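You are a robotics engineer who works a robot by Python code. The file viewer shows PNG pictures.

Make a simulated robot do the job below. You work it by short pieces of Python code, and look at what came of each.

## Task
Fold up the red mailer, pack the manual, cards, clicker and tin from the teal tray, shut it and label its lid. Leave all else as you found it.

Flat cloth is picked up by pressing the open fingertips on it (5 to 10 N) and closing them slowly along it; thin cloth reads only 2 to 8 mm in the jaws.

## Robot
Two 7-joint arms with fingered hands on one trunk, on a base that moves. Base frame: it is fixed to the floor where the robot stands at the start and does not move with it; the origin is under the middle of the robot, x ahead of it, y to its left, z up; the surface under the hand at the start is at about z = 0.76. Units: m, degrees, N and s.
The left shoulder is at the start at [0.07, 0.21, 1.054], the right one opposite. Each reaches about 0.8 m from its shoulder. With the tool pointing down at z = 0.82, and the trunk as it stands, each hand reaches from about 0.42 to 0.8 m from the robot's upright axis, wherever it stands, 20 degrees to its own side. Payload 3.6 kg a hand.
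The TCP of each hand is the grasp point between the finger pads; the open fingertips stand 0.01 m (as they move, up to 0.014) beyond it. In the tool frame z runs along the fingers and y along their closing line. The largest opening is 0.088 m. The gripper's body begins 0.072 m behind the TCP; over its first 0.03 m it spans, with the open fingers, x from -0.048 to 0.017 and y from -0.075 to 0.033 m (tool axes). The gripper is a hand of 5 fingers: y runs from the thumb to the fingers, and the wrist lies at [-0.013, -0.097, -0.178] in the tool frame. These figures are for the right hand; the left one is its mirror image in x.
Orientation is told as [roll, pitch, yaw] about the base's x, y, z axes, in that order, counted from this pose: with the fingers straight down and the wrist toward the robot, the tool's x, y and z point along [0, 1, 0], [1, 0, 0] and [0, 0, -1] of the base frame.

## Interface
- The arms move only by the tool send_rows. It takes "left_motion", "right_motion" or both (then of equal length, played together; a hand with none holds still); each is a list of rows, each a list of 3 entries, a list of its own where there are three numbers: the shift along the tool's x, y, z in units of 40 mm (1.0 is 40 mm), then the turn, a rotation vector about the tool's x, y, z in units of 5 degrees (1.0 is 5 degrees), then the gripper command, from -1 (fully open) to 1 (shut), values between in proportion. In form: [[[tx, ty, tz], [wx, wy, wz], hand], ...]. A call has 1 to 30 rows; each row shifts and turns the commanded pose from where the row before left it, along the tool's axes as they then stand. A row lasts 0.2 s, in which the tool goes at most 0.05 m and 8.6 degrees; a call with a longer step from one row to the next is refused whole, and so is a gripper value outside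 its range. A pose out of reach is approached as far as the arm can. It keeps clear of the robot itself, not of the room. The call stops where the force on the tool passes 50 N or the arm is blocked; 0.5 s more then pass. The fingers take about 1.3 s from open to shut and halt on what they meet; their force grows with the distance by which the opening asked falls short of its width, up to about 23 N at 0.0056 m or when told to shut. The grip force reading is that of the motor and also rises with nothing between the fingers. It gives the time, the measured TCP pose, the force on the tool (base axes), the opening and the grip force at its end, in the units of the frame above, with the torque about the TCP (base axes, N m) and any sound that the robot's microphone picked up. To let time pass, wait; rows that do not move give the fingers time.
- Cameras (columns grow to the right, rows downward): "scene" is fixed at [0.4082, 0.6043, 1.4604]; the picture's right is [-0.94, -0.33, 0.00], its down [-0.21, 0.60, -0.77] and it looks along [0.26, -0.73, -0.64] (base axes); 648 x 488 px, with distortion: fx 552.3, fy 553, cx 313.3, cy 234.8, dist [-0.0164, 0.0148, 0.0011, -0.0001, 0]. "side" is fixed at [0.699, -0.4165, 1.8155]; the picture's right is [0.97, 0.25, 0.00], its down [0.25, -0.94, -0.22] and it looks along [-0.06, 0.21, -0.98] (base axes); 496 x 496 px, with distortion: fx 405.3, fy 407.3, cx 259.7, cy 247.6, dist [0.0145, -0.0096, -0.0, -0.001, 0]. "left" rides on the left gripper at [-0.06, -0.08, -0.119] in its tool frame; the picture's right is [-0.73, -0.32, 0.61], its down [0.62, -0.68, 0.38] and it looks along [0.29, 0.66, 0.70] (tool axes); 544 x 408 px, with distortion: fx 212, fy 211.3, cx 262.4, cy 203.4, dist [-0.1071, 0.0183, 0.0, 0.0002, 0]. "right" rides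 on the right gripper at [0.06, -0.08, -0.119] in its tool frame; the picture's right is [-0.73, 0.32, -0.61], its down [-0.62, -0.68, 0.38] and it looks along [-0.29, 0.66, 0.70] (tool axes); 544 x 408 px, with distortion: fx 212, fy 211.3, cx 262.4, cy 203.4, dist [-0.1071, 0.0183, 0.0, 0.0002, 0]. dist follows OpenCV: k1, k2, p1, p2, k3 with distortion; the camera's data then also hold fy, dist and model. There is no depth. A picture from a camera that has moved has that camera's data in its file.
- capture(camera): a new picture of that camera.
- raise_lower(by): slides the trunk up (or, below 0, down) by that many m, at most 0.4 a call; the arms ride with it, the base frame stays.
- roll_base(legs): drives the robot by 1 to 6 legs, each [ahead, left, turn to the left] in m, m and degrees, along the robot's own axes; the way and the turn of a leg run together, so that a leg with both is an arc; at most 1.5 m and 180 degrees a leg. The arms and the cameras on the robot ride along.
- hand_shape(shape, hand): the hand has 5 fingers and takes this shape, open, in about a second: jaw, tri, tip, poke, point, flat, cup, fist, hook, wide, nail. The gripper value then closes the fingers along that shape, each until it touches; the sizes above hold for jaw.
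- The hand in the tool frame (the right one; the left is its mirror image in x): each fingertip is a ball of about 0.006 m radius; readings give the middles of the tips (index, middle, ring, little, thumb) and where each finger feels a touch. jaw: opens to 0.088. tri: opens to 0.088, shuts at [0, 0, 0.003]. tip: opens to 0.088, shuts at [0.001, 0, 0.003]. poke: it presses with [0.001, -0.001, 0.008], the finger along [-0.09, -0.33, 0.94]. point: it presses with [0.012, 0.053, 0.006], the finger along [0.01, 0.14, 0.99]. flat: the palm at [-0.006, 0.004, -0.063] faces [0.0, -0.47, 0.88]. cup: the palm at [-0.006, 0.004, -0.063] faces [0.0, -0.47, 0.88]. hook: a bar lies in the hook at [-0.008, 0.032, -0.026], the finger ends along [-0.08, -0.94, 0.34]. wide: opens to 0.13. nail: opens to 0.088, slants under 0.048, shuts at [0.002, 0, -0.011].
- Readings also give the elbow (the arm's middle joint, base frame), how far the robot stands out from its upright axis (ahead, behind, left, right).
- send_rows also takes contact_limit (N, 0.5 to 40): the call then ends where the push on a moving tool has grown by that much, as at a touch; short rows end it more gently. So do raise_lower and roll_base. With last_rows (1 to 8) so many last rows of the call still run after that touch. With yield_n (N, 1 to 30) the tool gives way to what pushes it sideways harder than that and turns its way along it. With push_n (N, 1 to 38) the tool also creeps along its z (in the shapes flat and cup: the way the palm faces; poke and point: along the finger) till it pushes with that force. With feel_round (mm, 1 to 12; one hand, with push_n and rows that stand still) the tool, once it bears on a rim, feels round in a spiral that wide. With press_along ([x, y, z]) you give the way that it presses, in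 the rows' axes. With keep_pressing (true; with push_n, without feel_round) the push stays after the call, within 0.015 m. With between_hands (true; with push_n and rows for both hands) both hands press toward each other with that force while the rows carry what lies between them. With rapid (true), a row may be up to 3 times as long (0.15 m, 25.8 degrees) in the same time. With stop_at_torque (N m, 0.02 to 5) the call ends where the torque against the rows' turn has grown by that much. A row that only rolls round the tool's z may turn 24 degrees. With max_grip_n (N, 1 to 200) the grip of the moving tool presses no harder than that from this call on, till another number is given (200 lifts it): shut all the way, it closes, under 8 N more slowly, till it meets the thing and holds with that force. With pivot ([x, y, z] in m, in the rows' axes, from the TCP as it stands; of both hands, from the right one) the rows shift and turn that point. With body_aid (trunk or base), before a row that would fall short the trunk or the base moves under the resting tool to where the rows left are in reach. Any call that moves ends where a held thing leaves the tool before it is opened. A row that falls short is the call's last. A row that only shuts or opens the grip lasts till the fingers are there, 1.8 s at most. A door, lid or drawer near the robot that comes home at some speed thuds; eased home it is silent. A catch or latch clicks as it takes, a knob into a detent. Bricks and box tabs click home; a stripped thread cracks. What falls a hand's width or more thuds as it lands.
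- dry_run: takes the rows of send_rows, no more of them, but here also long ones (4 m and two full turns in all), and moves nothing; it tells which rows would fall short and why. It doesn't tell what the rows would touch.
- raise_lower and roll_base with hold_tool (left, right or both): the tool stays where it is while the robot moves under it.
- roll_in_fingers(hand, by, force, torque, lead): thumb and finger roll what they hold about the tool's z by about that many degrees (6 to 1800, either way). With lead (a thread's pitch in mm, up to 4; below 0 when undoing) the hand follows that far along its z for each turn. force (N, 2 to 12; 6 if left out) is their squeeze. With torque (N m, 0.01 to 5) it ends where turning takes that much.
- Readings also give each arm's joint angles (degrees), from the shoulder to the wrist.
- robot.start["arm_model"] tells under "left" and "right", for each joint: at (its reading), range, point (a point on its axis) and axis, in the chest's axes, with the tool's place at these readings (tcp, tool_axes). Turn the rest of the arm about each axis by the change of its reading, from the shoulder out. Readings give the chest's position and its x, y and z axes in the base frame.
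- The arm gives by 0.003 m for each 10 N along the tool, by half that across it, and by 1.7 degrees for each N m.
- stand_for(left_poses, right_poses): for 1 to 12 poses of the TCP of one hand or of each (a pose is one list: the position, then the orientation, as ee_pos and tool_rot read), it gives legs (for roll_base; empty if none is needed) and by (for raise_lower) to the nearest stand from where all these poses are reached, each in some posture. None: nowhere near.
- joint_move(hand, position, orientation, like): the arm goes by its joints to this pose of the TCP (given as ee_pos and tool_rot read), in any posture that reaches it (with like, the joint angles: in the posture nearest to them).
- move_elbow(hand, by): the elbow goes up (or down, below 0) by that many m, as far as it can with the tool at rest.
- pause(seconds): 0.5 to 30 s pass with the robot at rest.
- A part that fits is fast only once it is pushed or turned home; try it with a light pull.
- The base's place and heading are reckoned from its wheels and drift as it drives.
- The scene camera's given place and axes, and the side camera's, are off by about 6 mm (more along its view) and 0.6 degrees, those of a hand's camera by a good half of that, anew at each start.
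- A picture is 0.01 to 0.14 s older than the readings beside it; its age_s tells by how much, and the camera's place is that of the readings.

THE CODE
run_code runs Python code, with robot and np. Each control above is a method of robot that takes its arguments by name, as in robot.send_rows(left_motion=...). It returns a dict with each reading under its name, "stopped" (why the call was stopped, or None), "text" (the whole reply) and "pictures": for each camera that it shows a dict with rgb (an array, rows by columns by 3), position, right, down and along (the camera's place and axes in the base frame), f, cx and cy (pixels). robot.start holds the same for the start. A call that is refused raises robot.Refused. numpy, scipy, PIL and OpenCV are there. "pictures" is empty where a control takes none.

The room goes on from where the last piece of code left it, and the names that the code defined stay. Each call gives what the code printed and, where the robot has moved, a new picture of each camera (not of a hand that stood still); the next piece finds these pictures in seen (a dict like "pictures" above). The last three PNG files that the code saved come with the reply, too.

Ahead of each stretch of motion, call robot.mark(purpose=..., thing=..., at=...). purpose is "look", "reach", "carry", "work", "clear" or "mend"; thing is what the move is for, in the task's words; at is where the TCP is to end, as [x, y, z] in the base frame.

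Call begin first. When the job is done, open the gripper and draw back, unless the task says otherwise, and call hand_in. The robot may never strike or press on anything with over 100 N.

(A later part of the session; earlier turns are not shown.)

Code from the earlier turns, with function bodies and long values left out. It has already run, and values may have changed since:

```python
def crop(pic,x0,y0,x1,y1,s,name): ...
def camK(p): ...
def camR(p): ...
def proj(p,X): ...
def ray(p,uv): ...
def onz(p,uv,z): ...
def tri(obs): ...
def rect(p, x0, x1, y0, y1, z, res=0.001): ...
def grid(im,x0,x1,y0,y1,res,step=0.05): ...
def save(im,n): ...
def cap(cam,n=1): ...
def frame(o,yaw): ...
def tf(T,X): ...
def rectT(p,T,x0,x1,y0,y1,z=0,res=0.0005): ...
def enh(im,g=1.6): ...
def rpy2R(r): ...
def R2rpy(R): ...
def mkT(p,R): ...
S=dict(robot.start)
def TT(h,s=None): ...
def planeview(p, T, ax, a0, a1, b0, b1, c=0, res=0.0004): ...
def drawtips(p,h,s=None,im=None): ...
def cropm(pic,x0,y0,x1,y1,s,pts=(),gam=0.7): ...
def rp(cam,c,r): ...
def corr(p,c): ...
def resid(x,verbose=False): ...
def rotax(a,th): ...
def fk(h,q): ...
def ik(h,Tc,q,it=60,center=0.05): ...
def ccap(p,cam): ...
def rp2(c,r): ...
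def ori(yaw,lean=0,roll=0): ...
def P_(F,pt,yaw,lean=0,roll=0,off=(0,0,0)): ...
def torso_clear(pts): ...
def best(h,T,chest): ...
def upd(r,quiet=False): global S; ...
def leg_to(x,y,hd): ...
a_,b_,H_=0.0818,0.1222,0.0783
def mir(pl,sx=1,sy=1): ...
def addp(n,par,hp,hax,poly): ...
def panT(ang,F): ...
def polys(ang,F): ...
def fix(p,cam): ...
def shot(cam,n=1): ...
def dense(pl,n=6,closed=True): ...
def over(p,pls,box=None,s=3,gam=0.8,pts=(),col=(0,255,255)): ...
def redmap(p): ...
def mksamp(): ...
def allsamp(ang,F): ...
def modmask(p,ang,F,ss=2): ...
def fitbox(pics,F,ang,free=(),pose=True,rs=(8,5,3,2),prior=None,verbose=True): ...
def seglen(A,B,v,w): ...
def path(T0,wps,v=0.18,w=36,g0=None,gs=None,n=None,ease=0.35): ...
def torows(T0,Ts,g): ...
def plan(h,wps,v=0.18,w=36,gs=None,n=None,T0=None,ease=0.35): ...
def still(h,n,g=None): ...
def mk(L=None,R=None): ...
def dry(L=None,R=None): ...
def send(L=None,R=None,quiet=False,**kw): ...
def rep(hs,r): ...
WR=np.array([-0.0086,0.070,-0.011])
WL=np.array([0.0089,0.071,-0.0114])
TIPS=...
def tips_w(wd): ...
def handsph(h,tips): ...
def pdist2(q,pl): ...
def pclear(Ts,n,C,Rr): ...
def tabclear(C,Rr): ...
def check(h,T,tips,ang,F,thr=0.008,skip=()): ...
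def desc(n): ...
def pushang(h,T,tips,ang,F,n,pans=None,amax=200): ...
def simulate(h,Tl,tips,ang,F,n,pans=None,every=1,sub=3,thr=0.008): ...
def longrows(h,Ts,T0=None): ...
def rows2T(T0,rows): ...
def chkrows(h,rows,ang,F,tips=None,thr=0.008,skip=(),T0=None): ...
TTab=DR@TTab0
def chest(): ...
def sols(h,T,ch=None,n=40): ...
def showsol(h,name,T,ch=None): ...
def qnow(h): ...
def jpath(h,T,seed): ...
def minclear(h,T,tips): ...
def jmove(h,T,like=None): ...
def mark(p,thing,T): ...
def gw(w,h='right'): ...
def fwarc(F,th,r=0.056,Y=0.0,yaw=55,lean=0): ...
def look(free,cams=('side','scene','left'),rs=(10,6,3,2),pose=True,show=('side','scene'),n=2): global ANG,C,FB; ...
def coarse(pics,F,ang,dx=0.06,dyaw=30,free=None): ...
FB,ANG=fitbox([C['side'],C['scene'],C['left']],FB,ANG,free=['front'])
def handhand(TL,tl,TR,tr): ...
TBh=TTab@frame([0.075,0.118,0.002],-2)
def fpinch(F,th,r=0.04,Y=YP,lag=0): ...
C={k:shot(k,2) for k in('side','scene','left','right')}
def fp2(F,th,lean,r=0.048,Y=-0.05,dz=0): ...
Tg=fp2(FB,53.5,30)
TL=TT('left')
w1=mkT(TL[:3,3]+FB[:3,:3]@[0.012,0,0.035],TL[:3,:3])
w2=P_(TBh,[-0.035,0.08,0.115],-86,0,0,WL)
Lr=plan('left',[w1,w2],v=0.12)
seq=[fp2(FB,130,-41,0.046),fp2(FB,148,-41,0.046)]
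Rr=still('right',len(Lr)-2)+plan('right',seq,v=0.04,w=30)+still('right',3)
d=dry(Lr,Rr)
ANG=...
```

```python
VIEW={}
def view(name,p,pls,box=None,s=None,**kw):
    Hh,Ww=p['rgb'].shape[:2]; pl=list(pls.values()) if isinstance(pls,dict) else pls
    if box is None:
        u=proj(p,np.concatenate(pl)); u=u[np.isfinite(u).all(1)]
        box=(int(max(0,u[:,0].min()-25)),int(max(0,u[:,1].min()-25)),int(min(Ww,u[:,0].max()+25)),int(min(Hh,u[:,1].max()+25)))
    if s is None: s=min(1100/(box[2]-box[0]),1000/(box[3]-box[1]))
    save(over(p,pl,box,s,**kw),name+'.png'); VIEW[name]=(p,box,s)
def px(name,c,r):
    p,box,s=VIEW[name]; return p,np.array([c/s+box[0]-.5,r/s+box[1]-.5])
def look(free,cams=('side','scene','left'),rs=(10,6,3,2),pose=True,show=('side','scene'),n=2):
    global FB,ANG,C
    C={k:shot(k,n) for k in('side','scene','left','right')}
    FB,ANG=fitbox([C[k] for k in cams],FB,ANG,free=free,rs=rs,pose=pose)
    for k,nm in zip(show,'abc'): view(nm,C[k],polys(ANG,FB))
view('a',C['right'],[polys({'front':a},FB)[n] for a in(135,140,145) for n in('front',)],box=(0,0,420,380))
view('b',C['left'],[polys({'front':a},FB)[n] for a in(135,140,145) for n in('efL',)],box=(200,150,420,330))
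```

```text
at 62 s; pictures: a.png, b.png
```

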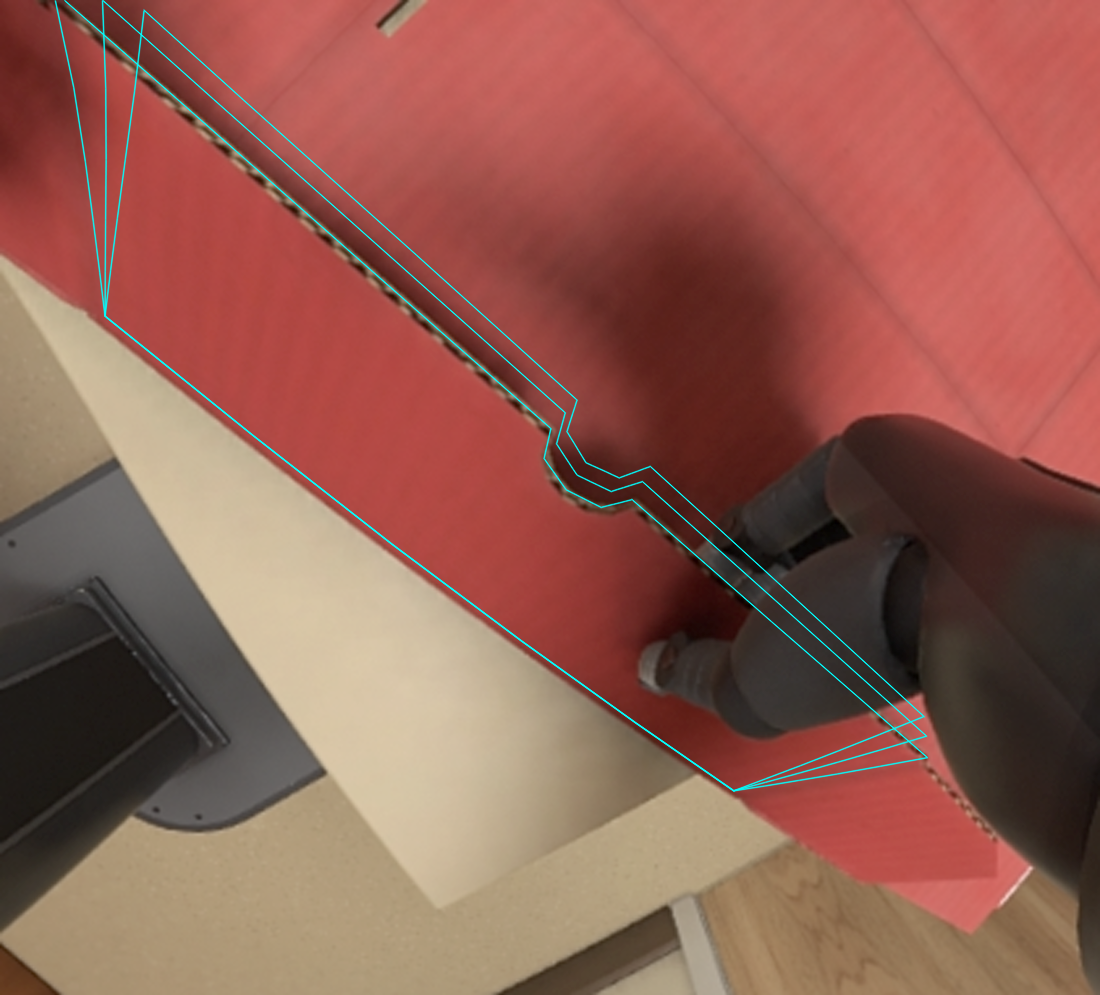

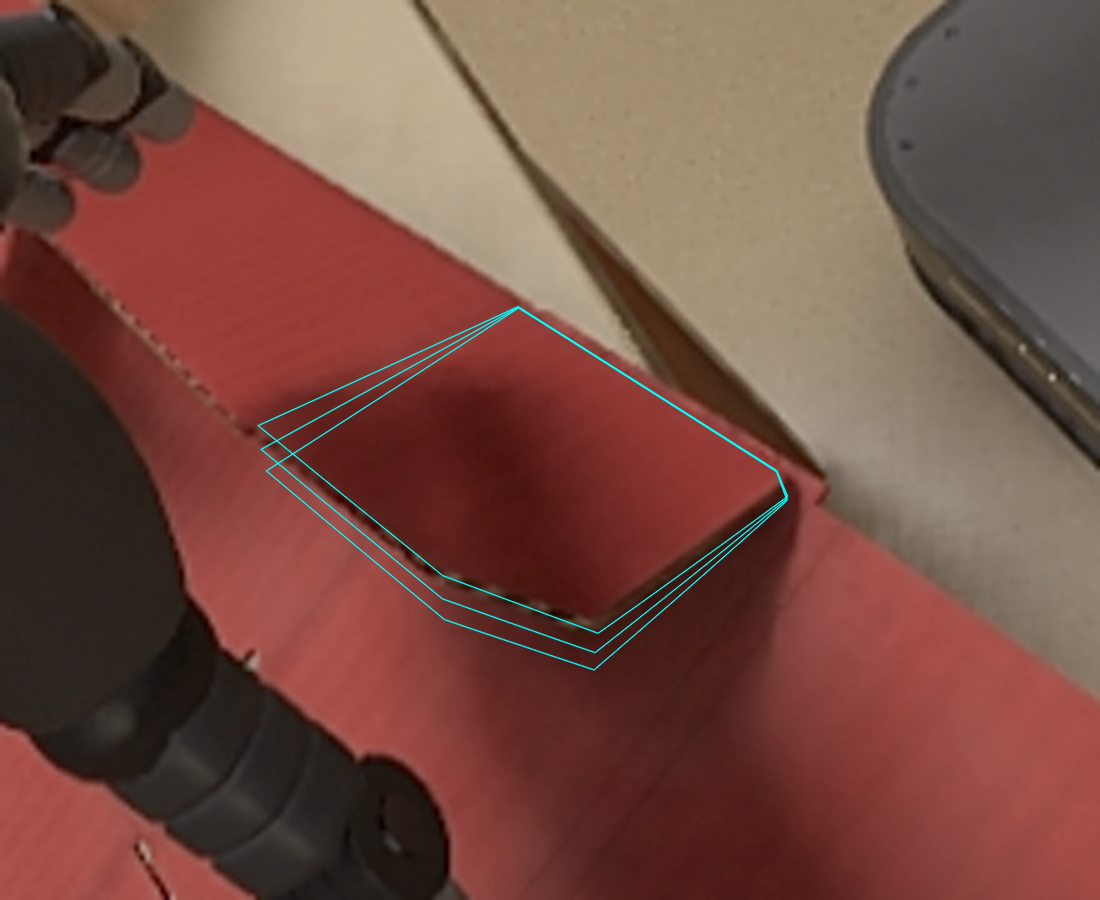

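```python
ANG={'front':136}
TR=TT('right'); print(tf(np.linalg.inv(FB),TR[:3,3]),R2rpy(FB[:3,:3].T@TR[:3,:3]))
Tn=mkT(TR[:3,3]+FB[:3,:3]@[0.011,0,-0.011],FB[:3,:3]@ori(0.8,-48))
Rr=plan('right',[Tn],v=0.025,w=12)+still('right',3); d=dry(None,Rr)
if 'every row' in d['text']:
    r=send(None,Rr,contact_limit=14); look([],show=())
    view('a',C['right'],[polys({'front':a},FB)[n] for a in(145,150,155) for n in('front',)],box=(0,0,420,380))
```

```text
[-0.0471 -0.0511  0.0304] [ 0.2   41.5    0.813]
DRY 0 8 every row is in reach
right fingertips at the last pose, as now bent (base frame): [[0.288, -0.512, 0.775], [0.29, -0.526, 0.775], [0.292, -0.539, 0.777], [0.3, -0.552, 0.784], [0.282, -0.518, 0.783]]
t 63.2 stopped stopped in row 6 (right hand): the force on the tool changed by as much as was asked; the commanded pose now lies on the row's line, as far along as the tool got
   left_force: [-1.1, 0.0, 0.5]
   right_ee_pos: [0.2882, -0.517, 0.7883]
   right_tool_rot: [0.1, 46.8, 4.2]
   right_force: [-3.1, 0.5, 7.4]
   right_torque: [0.06, 0.09, 0.09]
   right_width: 0.0001
   right_grasp_force: 22.6
   right_touch: [[0.0046, -0.0022, 0.0016], [-0.0092, -0.0031, 0.0012], [-0.0229, -0.0035, -0.0013], [-0.0353, -0.0033, -0.0114], [0.0003, -0.0061, 0.0025]]
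   right_joint angles: [78.2, 10.5, -109.0, 62.1, 94.8, -74.1, 31.4]
   right joints allow a turn about the tool's z of: [50.0, -50.0]
   stopped in row 6 (right hand): the force on the tool changed by as much as was asked; the commanded pose now lies on the row's line, as far along as the tool got
fit n [241, 210, 91] mad 0.39 pos [ 0.3304 -0.4648  0.7625] yaw 3.52 {'front': 136.0}
at 63 s; pictures: scene, right, side, a.png
```

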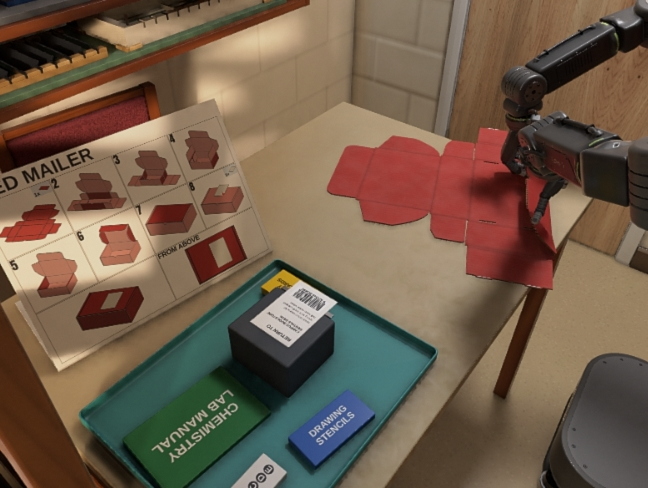

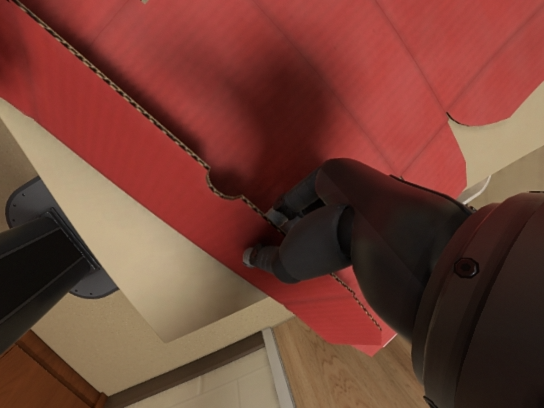

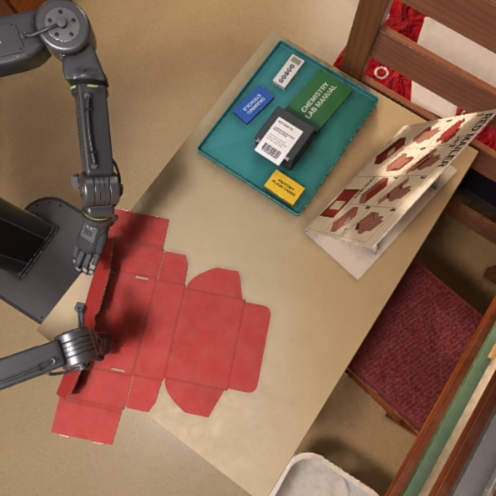

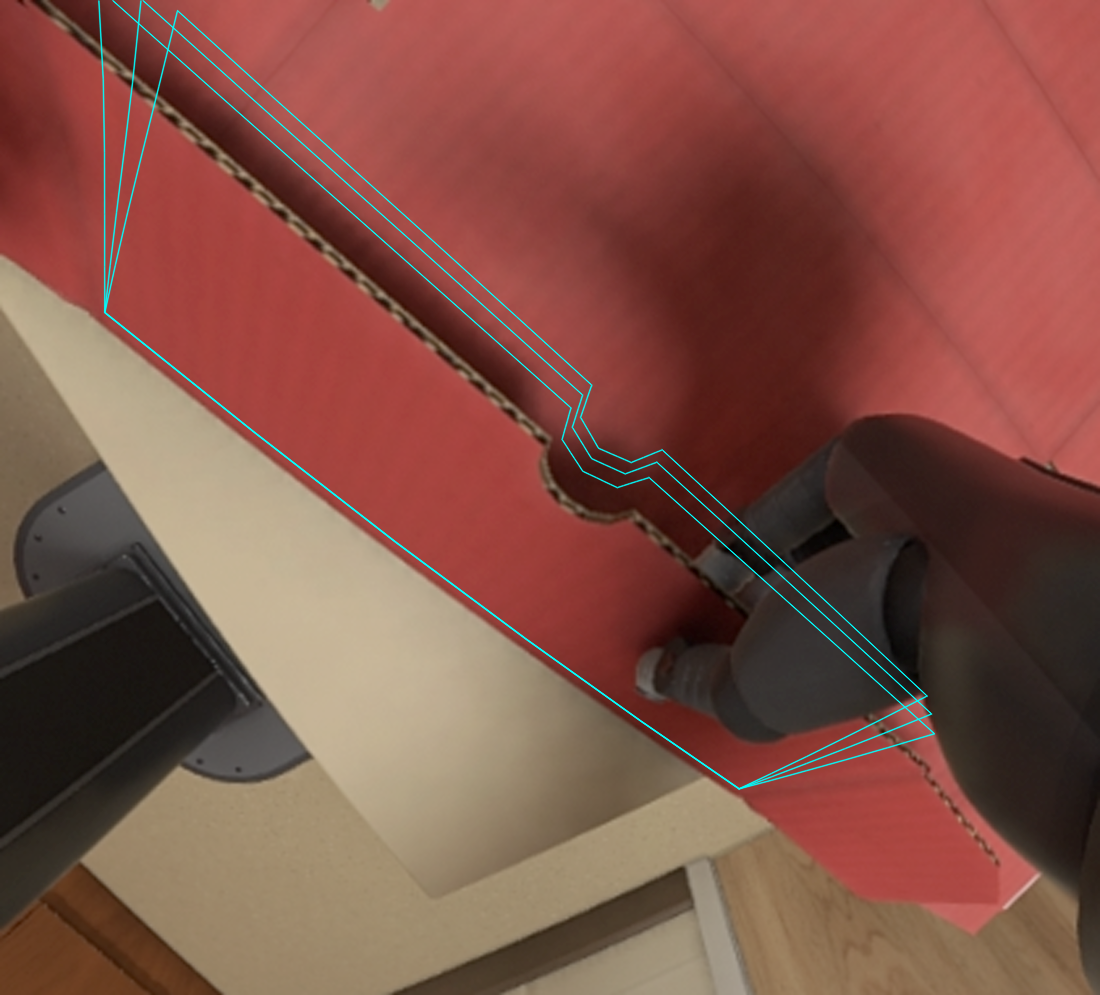

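```python
TR=TT('right'); Yp=tf(np.linalg.inv(FB),TR[:3,3])[1]
upd(robot.pause(seconds=2.0),True); print(S['right_mean force'],S['right_torque'])
seq=[fp2(FB,120,-33,0.043,Yp),fp2(FB,92,-6,0.043,Yp),fp2(TBh,80,8,0.0435,Yp)]
Rr=plan('right',seq,v=[0.05,0.06,0.08],w=[30,30,20]); d=dry(None,Rr)
print(handhand(TT('left'),TIPS['wide'],seq[-1],TIPS['shut']),check('left',TT('left'),TIPS['wide'],{'front':90},TBh,0.03))
if 'every row' in d['text']:
    mark('carry','red mailer',seq[-1])
    r=send(None,Rr+still('right',3)); FB=TBh.copy(); ANG={'front':80}; look(['front'],rs=(14,10,6,3,2),show=('side','scene'))
    print((np.linalg.inv(TTab)@FB)[:3,3])
```

```text
[-2.36, -0.12, 8.11] [0.05, 0.1, 0.06]
DRY 0 16 right hand would fall short: row 15 (row 15: joint 3, 6 at its end (1 is at the shoulder); short by 0.006 m and 1.0 degrees; another posture of the arm reaches the last pose; with body_aid the robot looks for a place from which the rows are in reach)
right fingertips at the last pose, as now bent (base frame): [[0.16, -0.465, 0.804], [0.157, -0.476, 0.805], [0.151, -0.489, 0.807], [0.145, -0.502, 0.816], [0.15, -0.465, 0.801]]
(107, 'index', 'palm') {}
at 65 s; pictures: scene, side
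```

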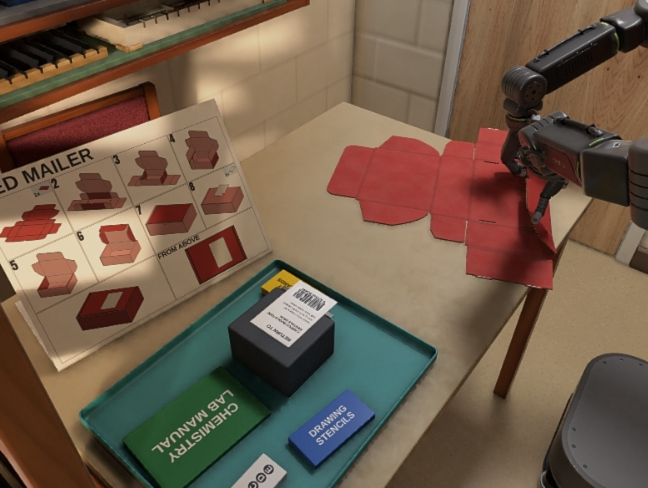

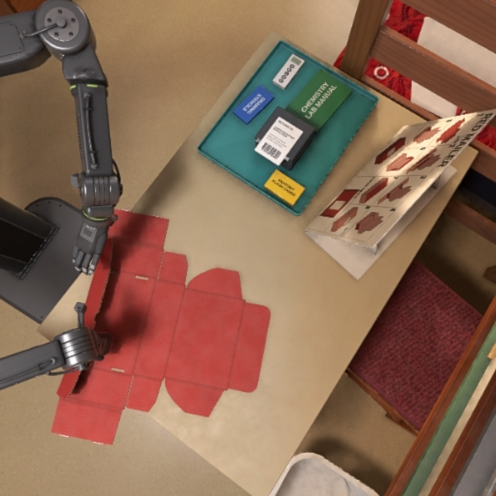

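```python
ok=False
for X,yw,th,ln in((0.078,-2,88,0),(0.085,-2,88,0),(0.085,-1,95,-8),(0.09,0,95,-10)):
    TBh=TTab@frame([X,0.117,0.002],yw)
    seq=[fp2(FB,120,-33,0.043,Yp),fp2(FB,100,-14,0.043,Yp),fp2(TBh,th,ln,0.0435,Yp)]
    Rr=plan('right',seq,v=[0.05,0.06,0.08],w=[30,30,20]); d=dry(None,Rr)
    if 'every row' in d['text']: ok=True; break
print(X,yw,th,ln)
if ok:
    mark('carry','red mailer',seq[-1])
    r=send(None,Rr+still('right',3)); FB=TBh.copy(); ANG={'front':th}; look(['front'],rs=(14,10,6,3,2),show=('side','scene'))
    print((np.linalg.inv(TTab)@FB)[:3,3])
```

```text
DRY 0 15 every row is in reach
right fingertips at the last pose, as now bent (base frame): [[0.169, -0.469, 0.804], [0.165, -0.481, 0.805], [0.16, -0.494, 0.807], [0.155, -0.507, 0.816], [0.158, -0.469, 0.803]]
0.078 -2 88 0
t 69.0 stopped None
   left_force: [-0.1, -0.7, -0.1]
   right_ee_pos: [0.1696, -0.4727, 0.8078]
   right_tool_rot: [0.1, -0.3, -21.5]
   right_force: [1.4, -0.6, 3.7]
   right_mean force: [1.51, -0.27, 3.31]
   right_torque: [-0.06, -0.04, 0.06]
   right_width: 0.0001
   right_grasp_force: 23.2
   right_touch: [[0.005, -0.0027, 0.0017], [-0.0135, -0.0021, 0.0038], [-0.0224, -0.0028, 0.0002], -, [-0.0006, -0.0047, 0.0024]]
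   right_joint angles: [93.9, 8.9, -136.9, 128.2, 33.5, -81.2, 144.2]
   right joints allow a turn about the tool's z of: [30.0, -90.0]
fit n [203, 210, 101] mad 0.40 pos [ 0.2704 -0.4615  0.7625] yaw -23.11 {'front': 79.1}
[0.0862 0.1154 0.002 ]
at 69 s; pictures: scene, right, side, a.png, b.png
```

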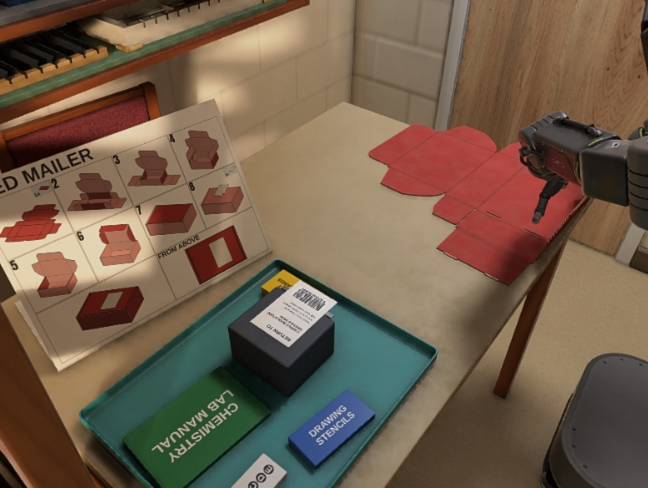

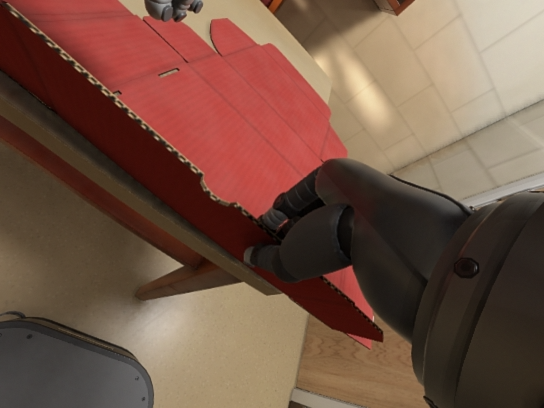

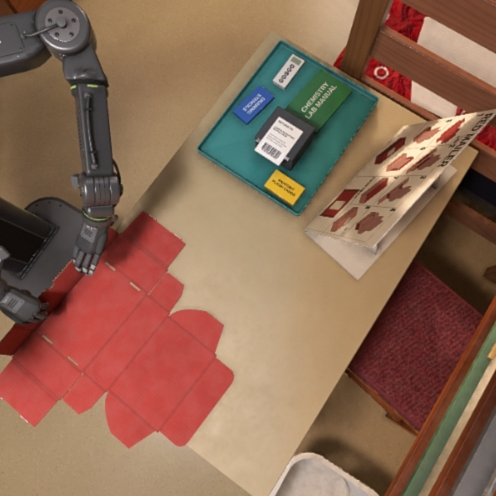

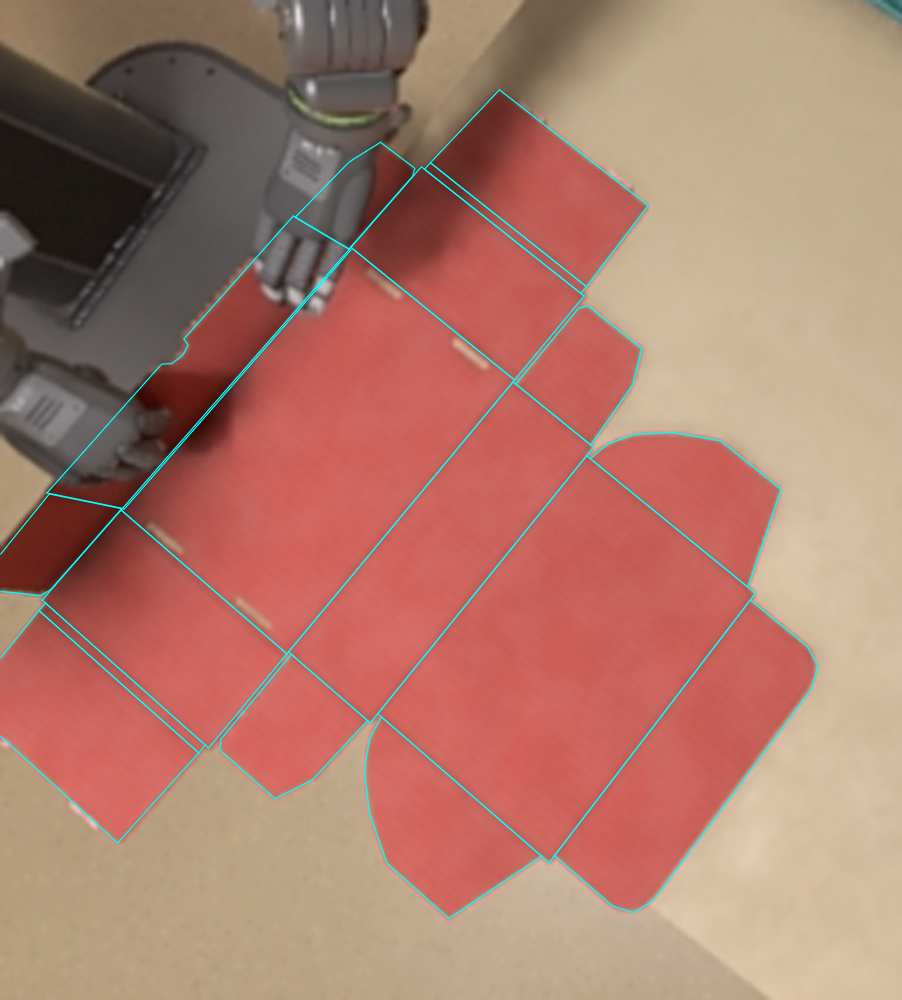

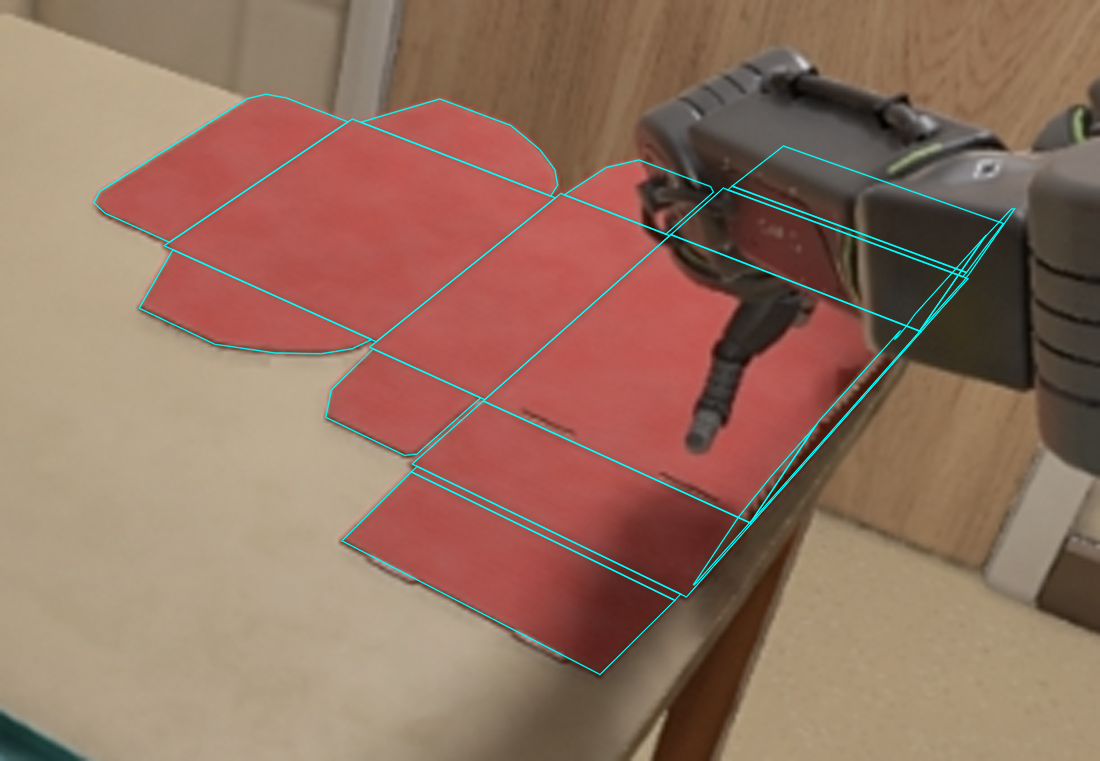

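```python
ANG={'front':82}
for fx,fy,yw in((-0.04,0.07,-88),(-0.035,0.06,-85),(-0.045,0.06,-90),(-0.04,0.08,-85),(-0.03,0.07,-80)):
    T=P_(FB,[fx,fy,0.006],yw,0,0,WL)
    c=check('left',T,TIPS['wide'],{'front':85,'back':136},FB,0.012,skip=('base','outL','topL','inL')); c.pop('table',0)
    need=[d for d in range(0,-90,-5) if 'dustL' not in check('left',T,TIPS['wide'],{'back':136,'dustL':d},FB,0.0)][:1]
    print(fx,fy,yw,c,need)
def touchpose(h,F,ang,pn,flatpt,yaw,lean,tips,off,pans=None,roll=0):
    # hand on the outer side of panel pn, its point 'off' over flat point, just touching
    Ts=panT(ang,F); Tp=Ts[pn]; C_,R_,N_=handsph(h,tips); R=F[:3,:3]@ori(yaw,lean,roll)
    for o in np.arange(0.06,0.0,-0.001):
        T=mkT(tf(Tp,[flatpt[0],flatpt[1],-o])-R@np.array(off),R); Cw=tf(T,C_)
        ds={m:pclear(Ts,m,Cw,R_) for m in (pans or [pn])}; m=min(ds,key=lambda k:ds[k].min())
        if ds[m].min()<=0.0003: break
    i=ds[m].argmin(); return T,(m,str(N_[i]),tf(np.linalg.inv(Ts[m]),Cw[i])[:2].round(3))
def reach(h,T): return np.linalg.norm(tf(np.linalg.inv(chest())@T,[0.013 if h=='left' else -0.013,-0.097,-0.178])-[0.068,0.21 if h=='left' else -0.21,0])
LID=[]
for th,X,Y,yw,ln in((0,0.205,-0.125,66,26),(8,0.2,-0.112,68,25),(20,0.2,-0.095,74,24),(40,0.195,-0.085,84,22),(65,0.19,-0.08,96,14),(90,0.18,-0.075,106,4),(112,0.175,-0.07,106,0),(135,0.172,-0.07,104,0)):
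    a={'front':82,'back':th}
    T,w=touchpose('right',FB,a,'lid',(X,Y),yw,ln,TIPS['wide'],WR,['lid','back']+(['dustR'] if th==0 else []))
    a1,_=pushang('right',T,TIPS['wide'],a,FB,'dustR'); a2,_=pushang('right',T,TIPS['wide'],a1,FB,'ebR')
    LID.append(T); print(th,w,a2,'reach %.3f'%reach('right',T),check('right',T,TIPS['wide'],a2,FB,0.012,skip=('lid','back')),tf(np.linalg.inv(FB)@T,WR))
```

```text
-0.04 0.07 -88 {'dustL': ('ring0', -11)} [-25]
-0.035 0.06 -85 {'lid': ('palm', 10), 'dustL': ('ring0', -11)} [-30]
-0.045 0.06 -90 {'dustL': ('ring0', -12)} [-30]
-0.04 0.08 -85 {'dustL': ('ring0', -14)} [-20]
-0.03 0.07 -80 {'dustL': ('ring0', -13)} [-20]
0 ('dustR', 'middleP', array([ 0.19 , -0.159])) {'front': 82, 'back': 0, 'dustR': 1} reach 0.606 {'ebR': ('palm', 1), 'dustR': ('middleP', 1), 'inR': ('cam', -18), 'table': ('index', 9)} [ 0.205 -0.125 -0.033]
8 ('lid', 'index', array([ 0.184, -0.116])) {'front': 82, 'back': 8, 'dustR': 200} reach 0.586 {'ebR': ('palm', 6), 'dustR': ('index', 0), 'table': ('index', -2)} [ 0.2009 -0.112   0.0006]
20 ('lid', 'middleP', array([ 0.202, -0.118])) {'front': 82, 'back': 20, 'dustR': 200} reach 0.597 {'ebR': ('palm', 10), 'dustR': ('middleP', 0), 'table': ('middle', 7)} [ 0.2031 -0.095   0.0112]
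40 ('lid', 'indexP', array([ 0.194, -0.116])) {'front': 82, 'back': 40, 'dustR': 25} reach 0.599 {'dustR': ('palm', 0)} [ 0.191 -0.085  0.045]
65 ('lid', 'indexP', array([ 0.207, -0.112])) {'front': 82, 'back': 65, 'dustR': 200} reach 0.575 {'dustR': ('indexP', -2)} [ 0.1538 -0.08    0.0848]
90 ('lid', 'index', array([ 0.181, -0.079])) {'front': 82, 'back': 90} reach 0.536 {'dustR': ('indexP', 6)} [ 0.1018 -0.075   0.0972]
112 ('lid', 'index', array([ 0.181, -0.074])) {'front': 82, 'back': 112} reach 0.495 {} [ 0.0636 -0.07    0.0922]
135 ('lid', 'index', array([ 0.182, -0.074])) {'front': 82, 'back': 135} reach 0.463 {} [ 0.0286 -0.07    0.0734]
at 69 s; pictures: none, as the robot has not moved
```

```python
K2=[('right','lid0',P_(FB,[0.2,-0.125,-0.024],82,34,0,WR)),('right','lid0b',P_(FB,[0.2,-0.125,-0.024],78,30,0,WR)),('right','lid20',P_(FB,[0.2,-0.095,0.015],84,32,0,WR)),('right','lid40',P_(FB,[0.19,-0.085,0.05],88,26,0,WR)),('right','lid135',LID[-1]),
('right','earb',P_(FB,[0.125,-0.17,0.03],95,0,0,WR)),('right','earb1',P_(FB,[0.04,-0.09,0.035],75,0,0,WR)),('right','earf',P_(FB,[-0.105,-0.175,0.03],45,5,0,WR)),('right','earf1',P_(FB,[-0.04,-0.09,0.035],100,0,0,WR)),
('right','sw0',P_(FB,[0,-0.265,-0.02],88,30,0,WR)),('right','sw1',P_(FB,[0,-0.125,0.14],90,0,0,WR)),('right','sw2',P_(FB,[0,-0.119,0.035],90,0,0)),
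('left','hold',P_(FB,[-0.04,0.07,0.006],-88,0,0,WL)),('left','earb',P_(FB,[0.125,0.17,0.03],-95,0,0,WL)),('left','earf',P_(FB,[-0.105,0.175,0.03],-45,5,0,WL)),('left','sw1',P_(FB,[0,0.125,0.14],-90,0,0,WL))]
print([k[1] for k in K2])
for dx,dz in((0,0),(0,-0.05),(0,-0.09),(0.035,0),(0.035,-0.04)):
    ch=chest()@frame([dx,0,dz],0); print(dx,dz,[int(best(h,T,ch)[0]) for h,n,T in K2])
for h,n,T in K2[:4]: print(n,check('right',T,TIPS['wide'],ANG,FB,0.02))
```

```text
['lid0', 'lid0b', 'lid20', 'lid40', 'lid135', 'earb', 'earb1', 'earf', 'earf1', 'sw0', 'sw1', 'sw2', 'hold', 'earb', 'earf', 'sw1']
0 0 [-35, -23, -22, -9, 20, 24, 40, 6, 32, 8, 27, 35, 31, -11, 17, 24]
0 -0.05 [-19, -8, -8, 10, 19, 23, 34, -16, 29, 13, 22, 31, 28, 0, 9, 24]
0 -0.09 [-9, 14, 7, 16, 19, 21, 30, -56, 26, 16, 18, 33, 26, 2, 4, 23]
0.035 0 [-20, -9, -7, 17, 24, 29, 32, 3, 31, 13, 23, 34, 34, 11, 12, 19]
0.035 -0.04 [-9, 17, 14, 22, 22, 28, 27, -29, 26, 16, 21, 29, 32, 12, 6, 17]
lid0 {'lid': ('index', 18), 'ebR': ('palm', 15), 'dustR': ('middleP', -4), 'inR': ('cam', 18), 'table': ('index', 13)}
lid0b {'lid': ('index', 17), 'ebR': ('palm', 9), 'dustR': ('middleP', -6), 'inR': ('cam', 0), 'table': ('index', 12)}
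lid20 {'lid': ('middle', 9), 'dustR': ('ring', 13), 'table': ('middle', 11)}
lid40 {}
at 69 s; pictures: none, as the robot has not moved
```

```python
TLh=P_(FB,[-0.038,0.068,0.006],-87,0,0,WL)
w1=mkT(TLh[:3,3]+[0,0,0.06]+FB[:3,0]*0.006,TLh[:3,:3]); w2=mkT(TLh[:3,3]+[0,0,0.004],TLh[:3,:3])
Lr=plan('left',[w1,w2],v=[0.12,0.09]); d=dry(Lr); b=chkrows('left',Lr,ANG,FB,tips=TIPS['wide'],thr=0.006,skip=('base','outL','topL','inL'))
print(handhand(w2,TIPS['wide'],TT('right'),tips_w(0.05)))
mark('reach','red mailer',TLh)
r=send(Lr,quiet=True); r=send(still('left',7),push_n=26,keep_pressing=True)
TR=TT('right')
w1=mkT(TR[:3,3]+[0,0,0.05]+FB[:3,:3]@[-0.002,-0.012,0],FB[:3,:3]@ori(5,3)); 
r=send(None,still('right',1,gw(0.045)))
look(['front'],show=('left','right'))
```

```text
DRY 7 0 every row is in reach
left fingertips at the last pose, as now bent (base frame): [[0.249, -0.378, 0.773], [0.262, -0.384, 0.772], [0.275, -0.389, 0.775], [0.291, -0.389, 0.794], [0.302, -0.247, 0.774]]
  chk left 6 {'table': ('middle', 5)}
(105, 'index', 'index')
t 72.8 stopped None
   left_ee_pos: [0.2785, -0.3154, 0.7554]
   left_tool_rot: [0.6, -0.9, -110.1]
   left_force: [0.5, 6.1, 28.2]
   left_mean force: [0.37, 4.08, 18.93]
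   left_still pressing with: 26
   left_torque: [-0.42, 0.03, -0.02]
   left_width: 0.1298
   left_grasp_force: 0.1
   left_touch: [[-0.005, 0.07, -0.0069], [0.0071, 0.0766, -0.0074], -, -, [-0.0001, -0.0706, -0.0098]]
   left_joint angles: [68.6, 49.2, -106.6, 96.4, 110.6, -35.6, -67.7]
   right_force: [3.5, -0.3, 3.0]
   left joints allow a turn about the tool's z of: [150.0, -10.0]
t 74.8 stopped None
   left_force: [-1.3, 3.0, 26.9]
   right_ee_pos: [0.1669, -0.4725, 0.8055]
   right_tool_rot: [0.1, -0.2, -22.1]
   right_force: [0.3, -0.1, 0.1]
   right_mean force: [0.45, -0.04, 0.79]
   right_torque: [0.03, 0.04, -0.01]
   right_width: 0.0443
   right_grasp_force: 0.0
   right_joint angles: [93.5, 8.9, -136.7, 127.9, 33.9, -81.3, 144.3]
   right joints allow a turn about the tool's z of: [30.0, -90.0]
fit n [206, 218, 167] mad 0.34 pos [ 0.2704 -0.462   0.7625] yaw -23.15 {'front': 74.1}
at 75 s; pictures: scene, right, left, side, a.png, b.png
```

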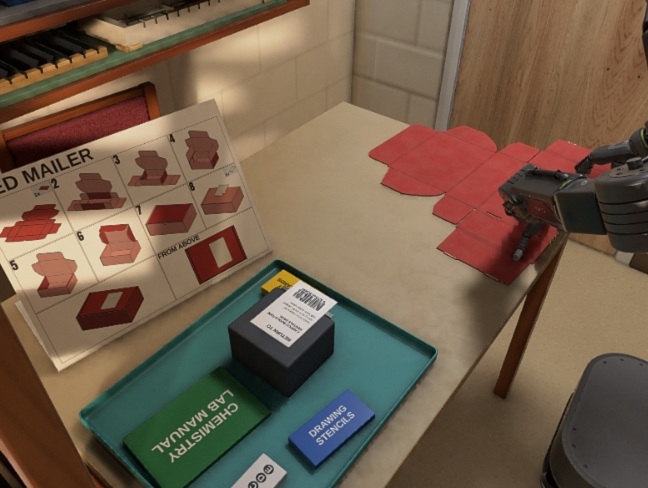

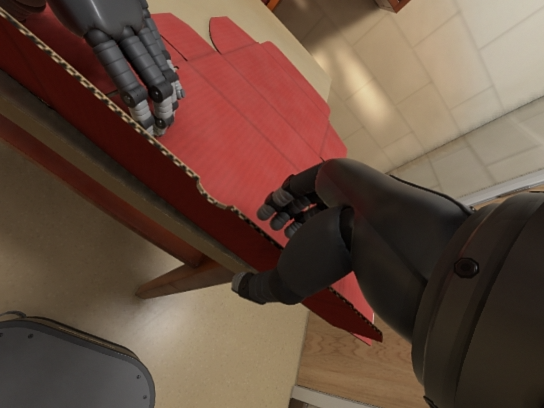

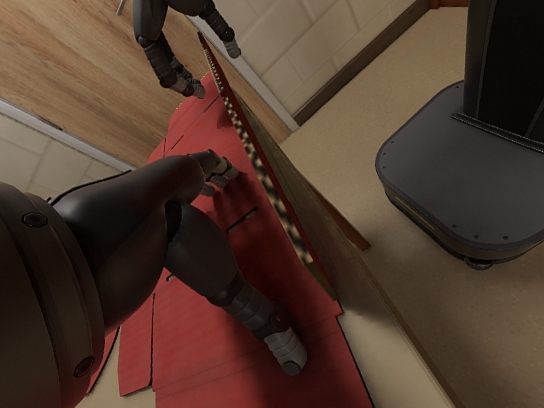

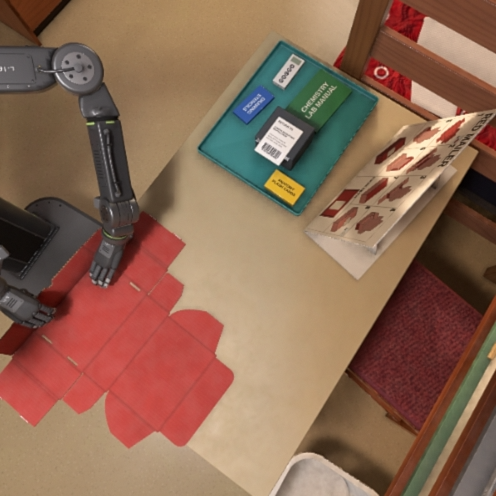

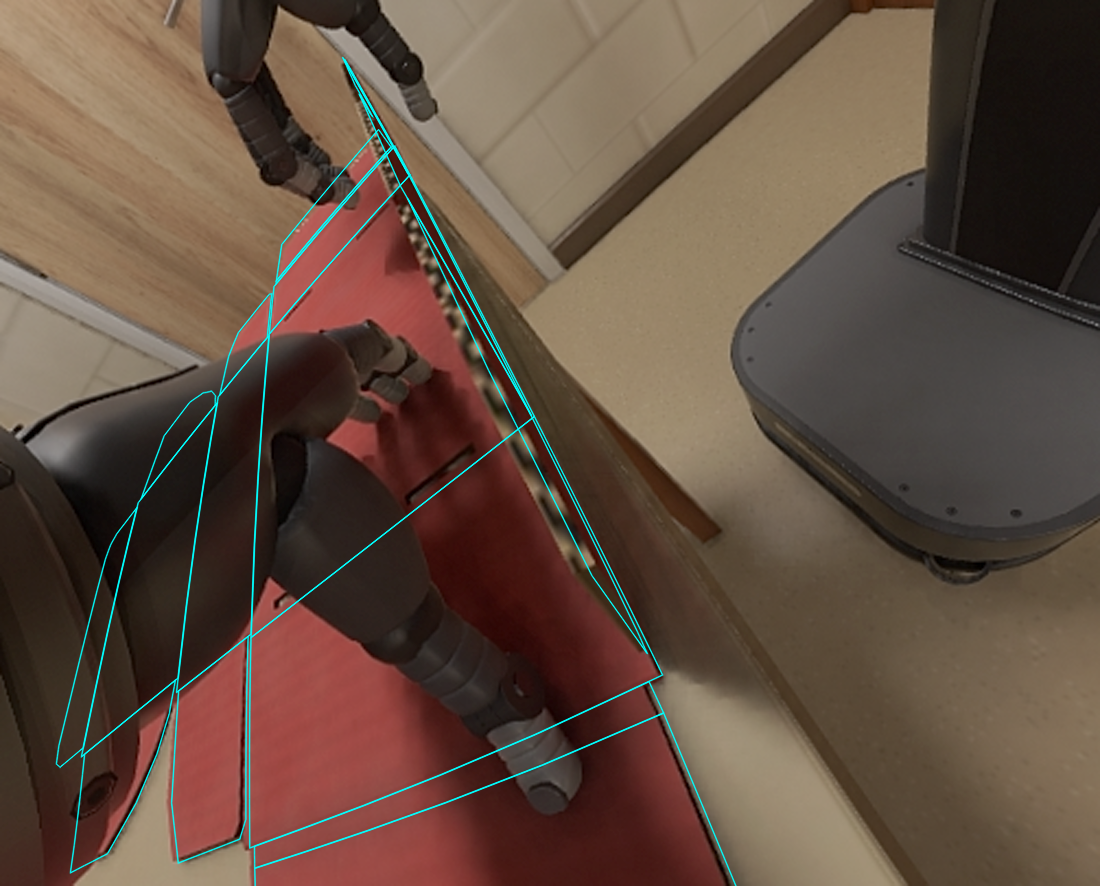

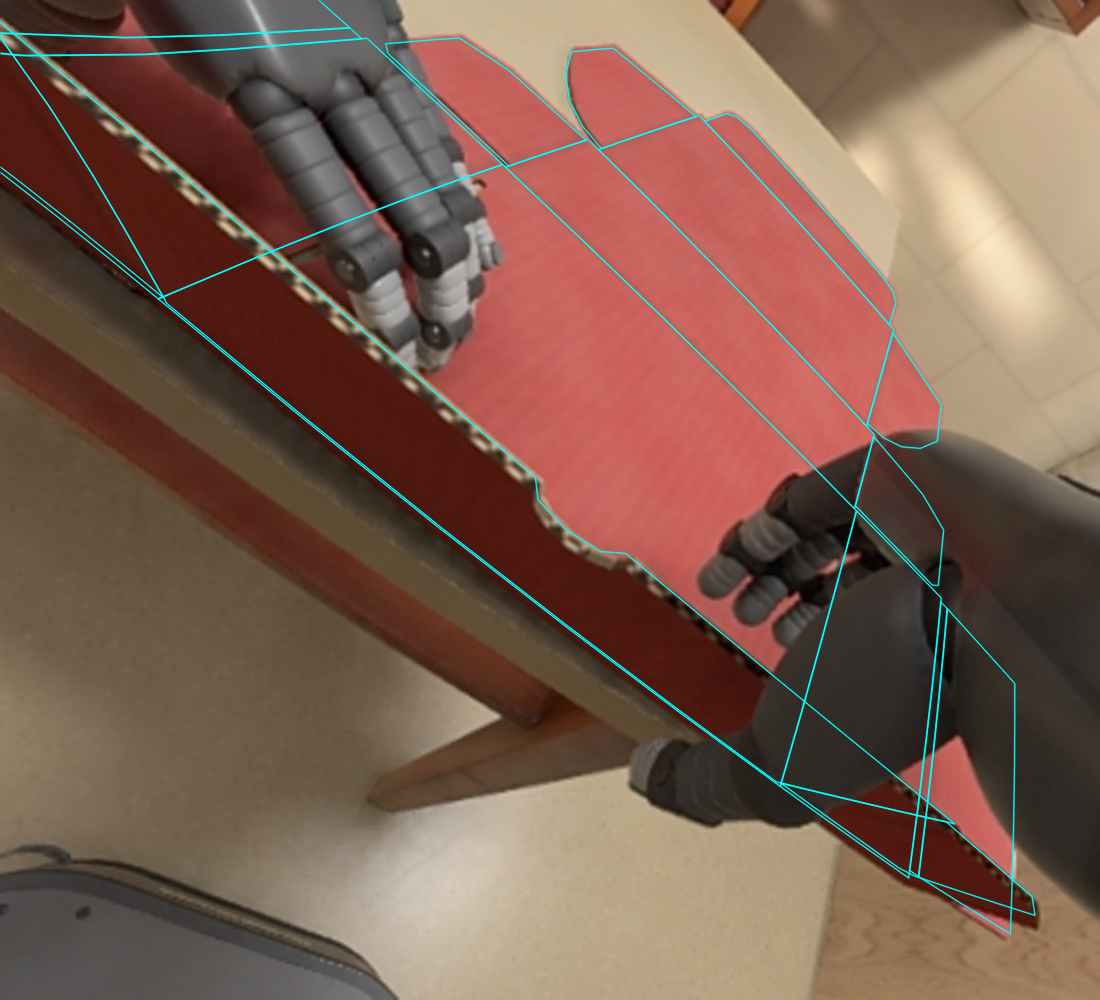

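```python
ANG={'front':75.5}
FR=np.array([-0.009,0.088,-0.02])
TR=TT('right')
w1=P_(FB,[-0.09,-0.085,0.098],6,0); w2=P_(FB,[-0.04,-0.17,0.12],35,0); w3=P_(FB,[0.17,-0.19,0.075],72,8,0,FR)
Rr=plan('right',[w1,w2,w3],v=[0.12,0.2,0.2],w=40,gs=[gw(0.05),gw(0.1),-1]); d=dry(None,Rr); chkrows('right',Rr,ANG,FB,thr=0.008)
seq=[w1,w2,w3,P_(FB,[0.205,-0.2,-0.02],78,16,0,FR),P_(FB,[0.205,-0.125,-0.03],78,16,0,FR),P_(FB,[0.195,-0.09,0.045],88,14,0,FR),P_(FB,[0.11,-0.075,0.097],102,4,0,FR),P_(FB,[0.035,-0.07,0.08],102,0,0,FR),P_(FB,[0.125,-0.17,0.03],95,0,0,FR)]
dry(None,longrows('right',seq));
```

```text
DRY 0 14 every row is in reach
right fingertips at the last pose, as now bent (base frame): [[0.306, -0.736, 0.807], [0.317, -0.746, 0.807], [0.327, -0.755, 0.81], [0.336, -0.763, 0.82], [0.273, -0.783, 0.8]]
DRY 0 9 right hand would fall short: row 4, 5, 6 (row 4: the arm is stretched; short by 0.038 m and 3.0 degrees; another posture of the arm reaches the last pose; with body_aid the robot looks for a place from which the rows are in reach)
right fingertips at the last pose, as now bent (base frame): [[0.288, -0.72, 0.77], [0.301, -0.724, 0.77], [0.314, -0.729, 0.773], [0.327, -0.73, 0.783], [0.275, -0.776, 0.771]]
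at 75 s; pictures: scene, side
```

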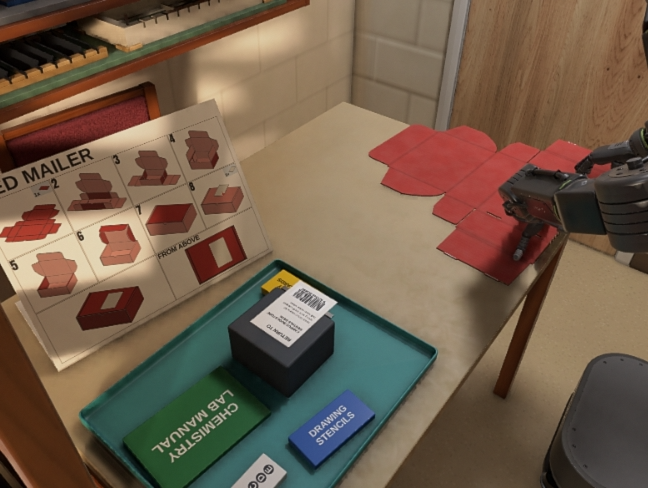

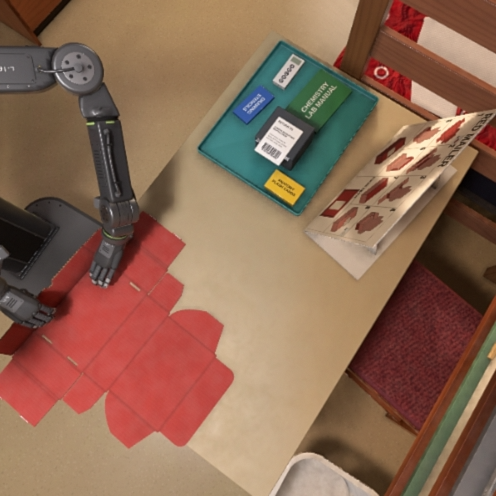

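```python
w3=P_(FB,[0.15,-0.19,0.075],66,8,0,FR)
Rr=plan('right',[w1,w2,w3],v=[0.12,0.2,0.2],w=40,gs=[gw(0.05),gw(0.1),-1]); d=dry(None,Rr)
mark('reach','red mailer back wall',P_(FB,[0.2,-0.125,-0.03],72,14,0,FR))
r=send(None,Rr); r=upd(robot.hand_shape(shape='flat',hand='right'),True); print(S['right_fingertips'],S['right_width'])
C={k:shot(k,3) for k in('side','scene','left','right')}
tw=tf(TT('right'),S['right_fingertips'])
view('a',C['side'],[tw],s=None,pts=tw,box=(10,390,130,496)); view('b',C['scene'],[tw],pts=tw,box=(480,50,648,180),gam=0.6)
```

```text
DRY 0 13 every row is in reach
right fingertips at the last pose, as now bent (base frame): [[0.284, -0.724, 0.807], [0.294, -0.734, 0.807], [0.303, -0.744, 0.81], [0.312, -0.753, 0.82], [0.246, -0.766, 0.8]]
t 78.2 stopped None
   left_force: [-0.9, 3.0, 26.5]
   right_ee_pos: [0.266, -0.7476, 0.8071]
   right_tool_rot: [0.2, -7.9, 43.2]
   right_force: [-0.8, 0.9, 1.3]
   right_torque: [0.0, -0.02, 0.0]
   right_width: 0.1294
   right_grasp_force: 0.1
   right_joint angles: [73.8, 60.0, -105.1, 81.1, 137.6, -32.2, -74.4]
   right joints allow a turn about the tool's z of: [30.0, -60.0]
[[0.0104, 0.0802, -0.0206], [-0.0091, 0.0882, -0.014], [-0.0258, 0.0813, -0.0199], [-0.0459, 0.0643, -0.0307], [0.044, 0.0412, -0.0388]] 0.0806
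at 79 s; pictures: scene, right, side, a.png, b.png
```

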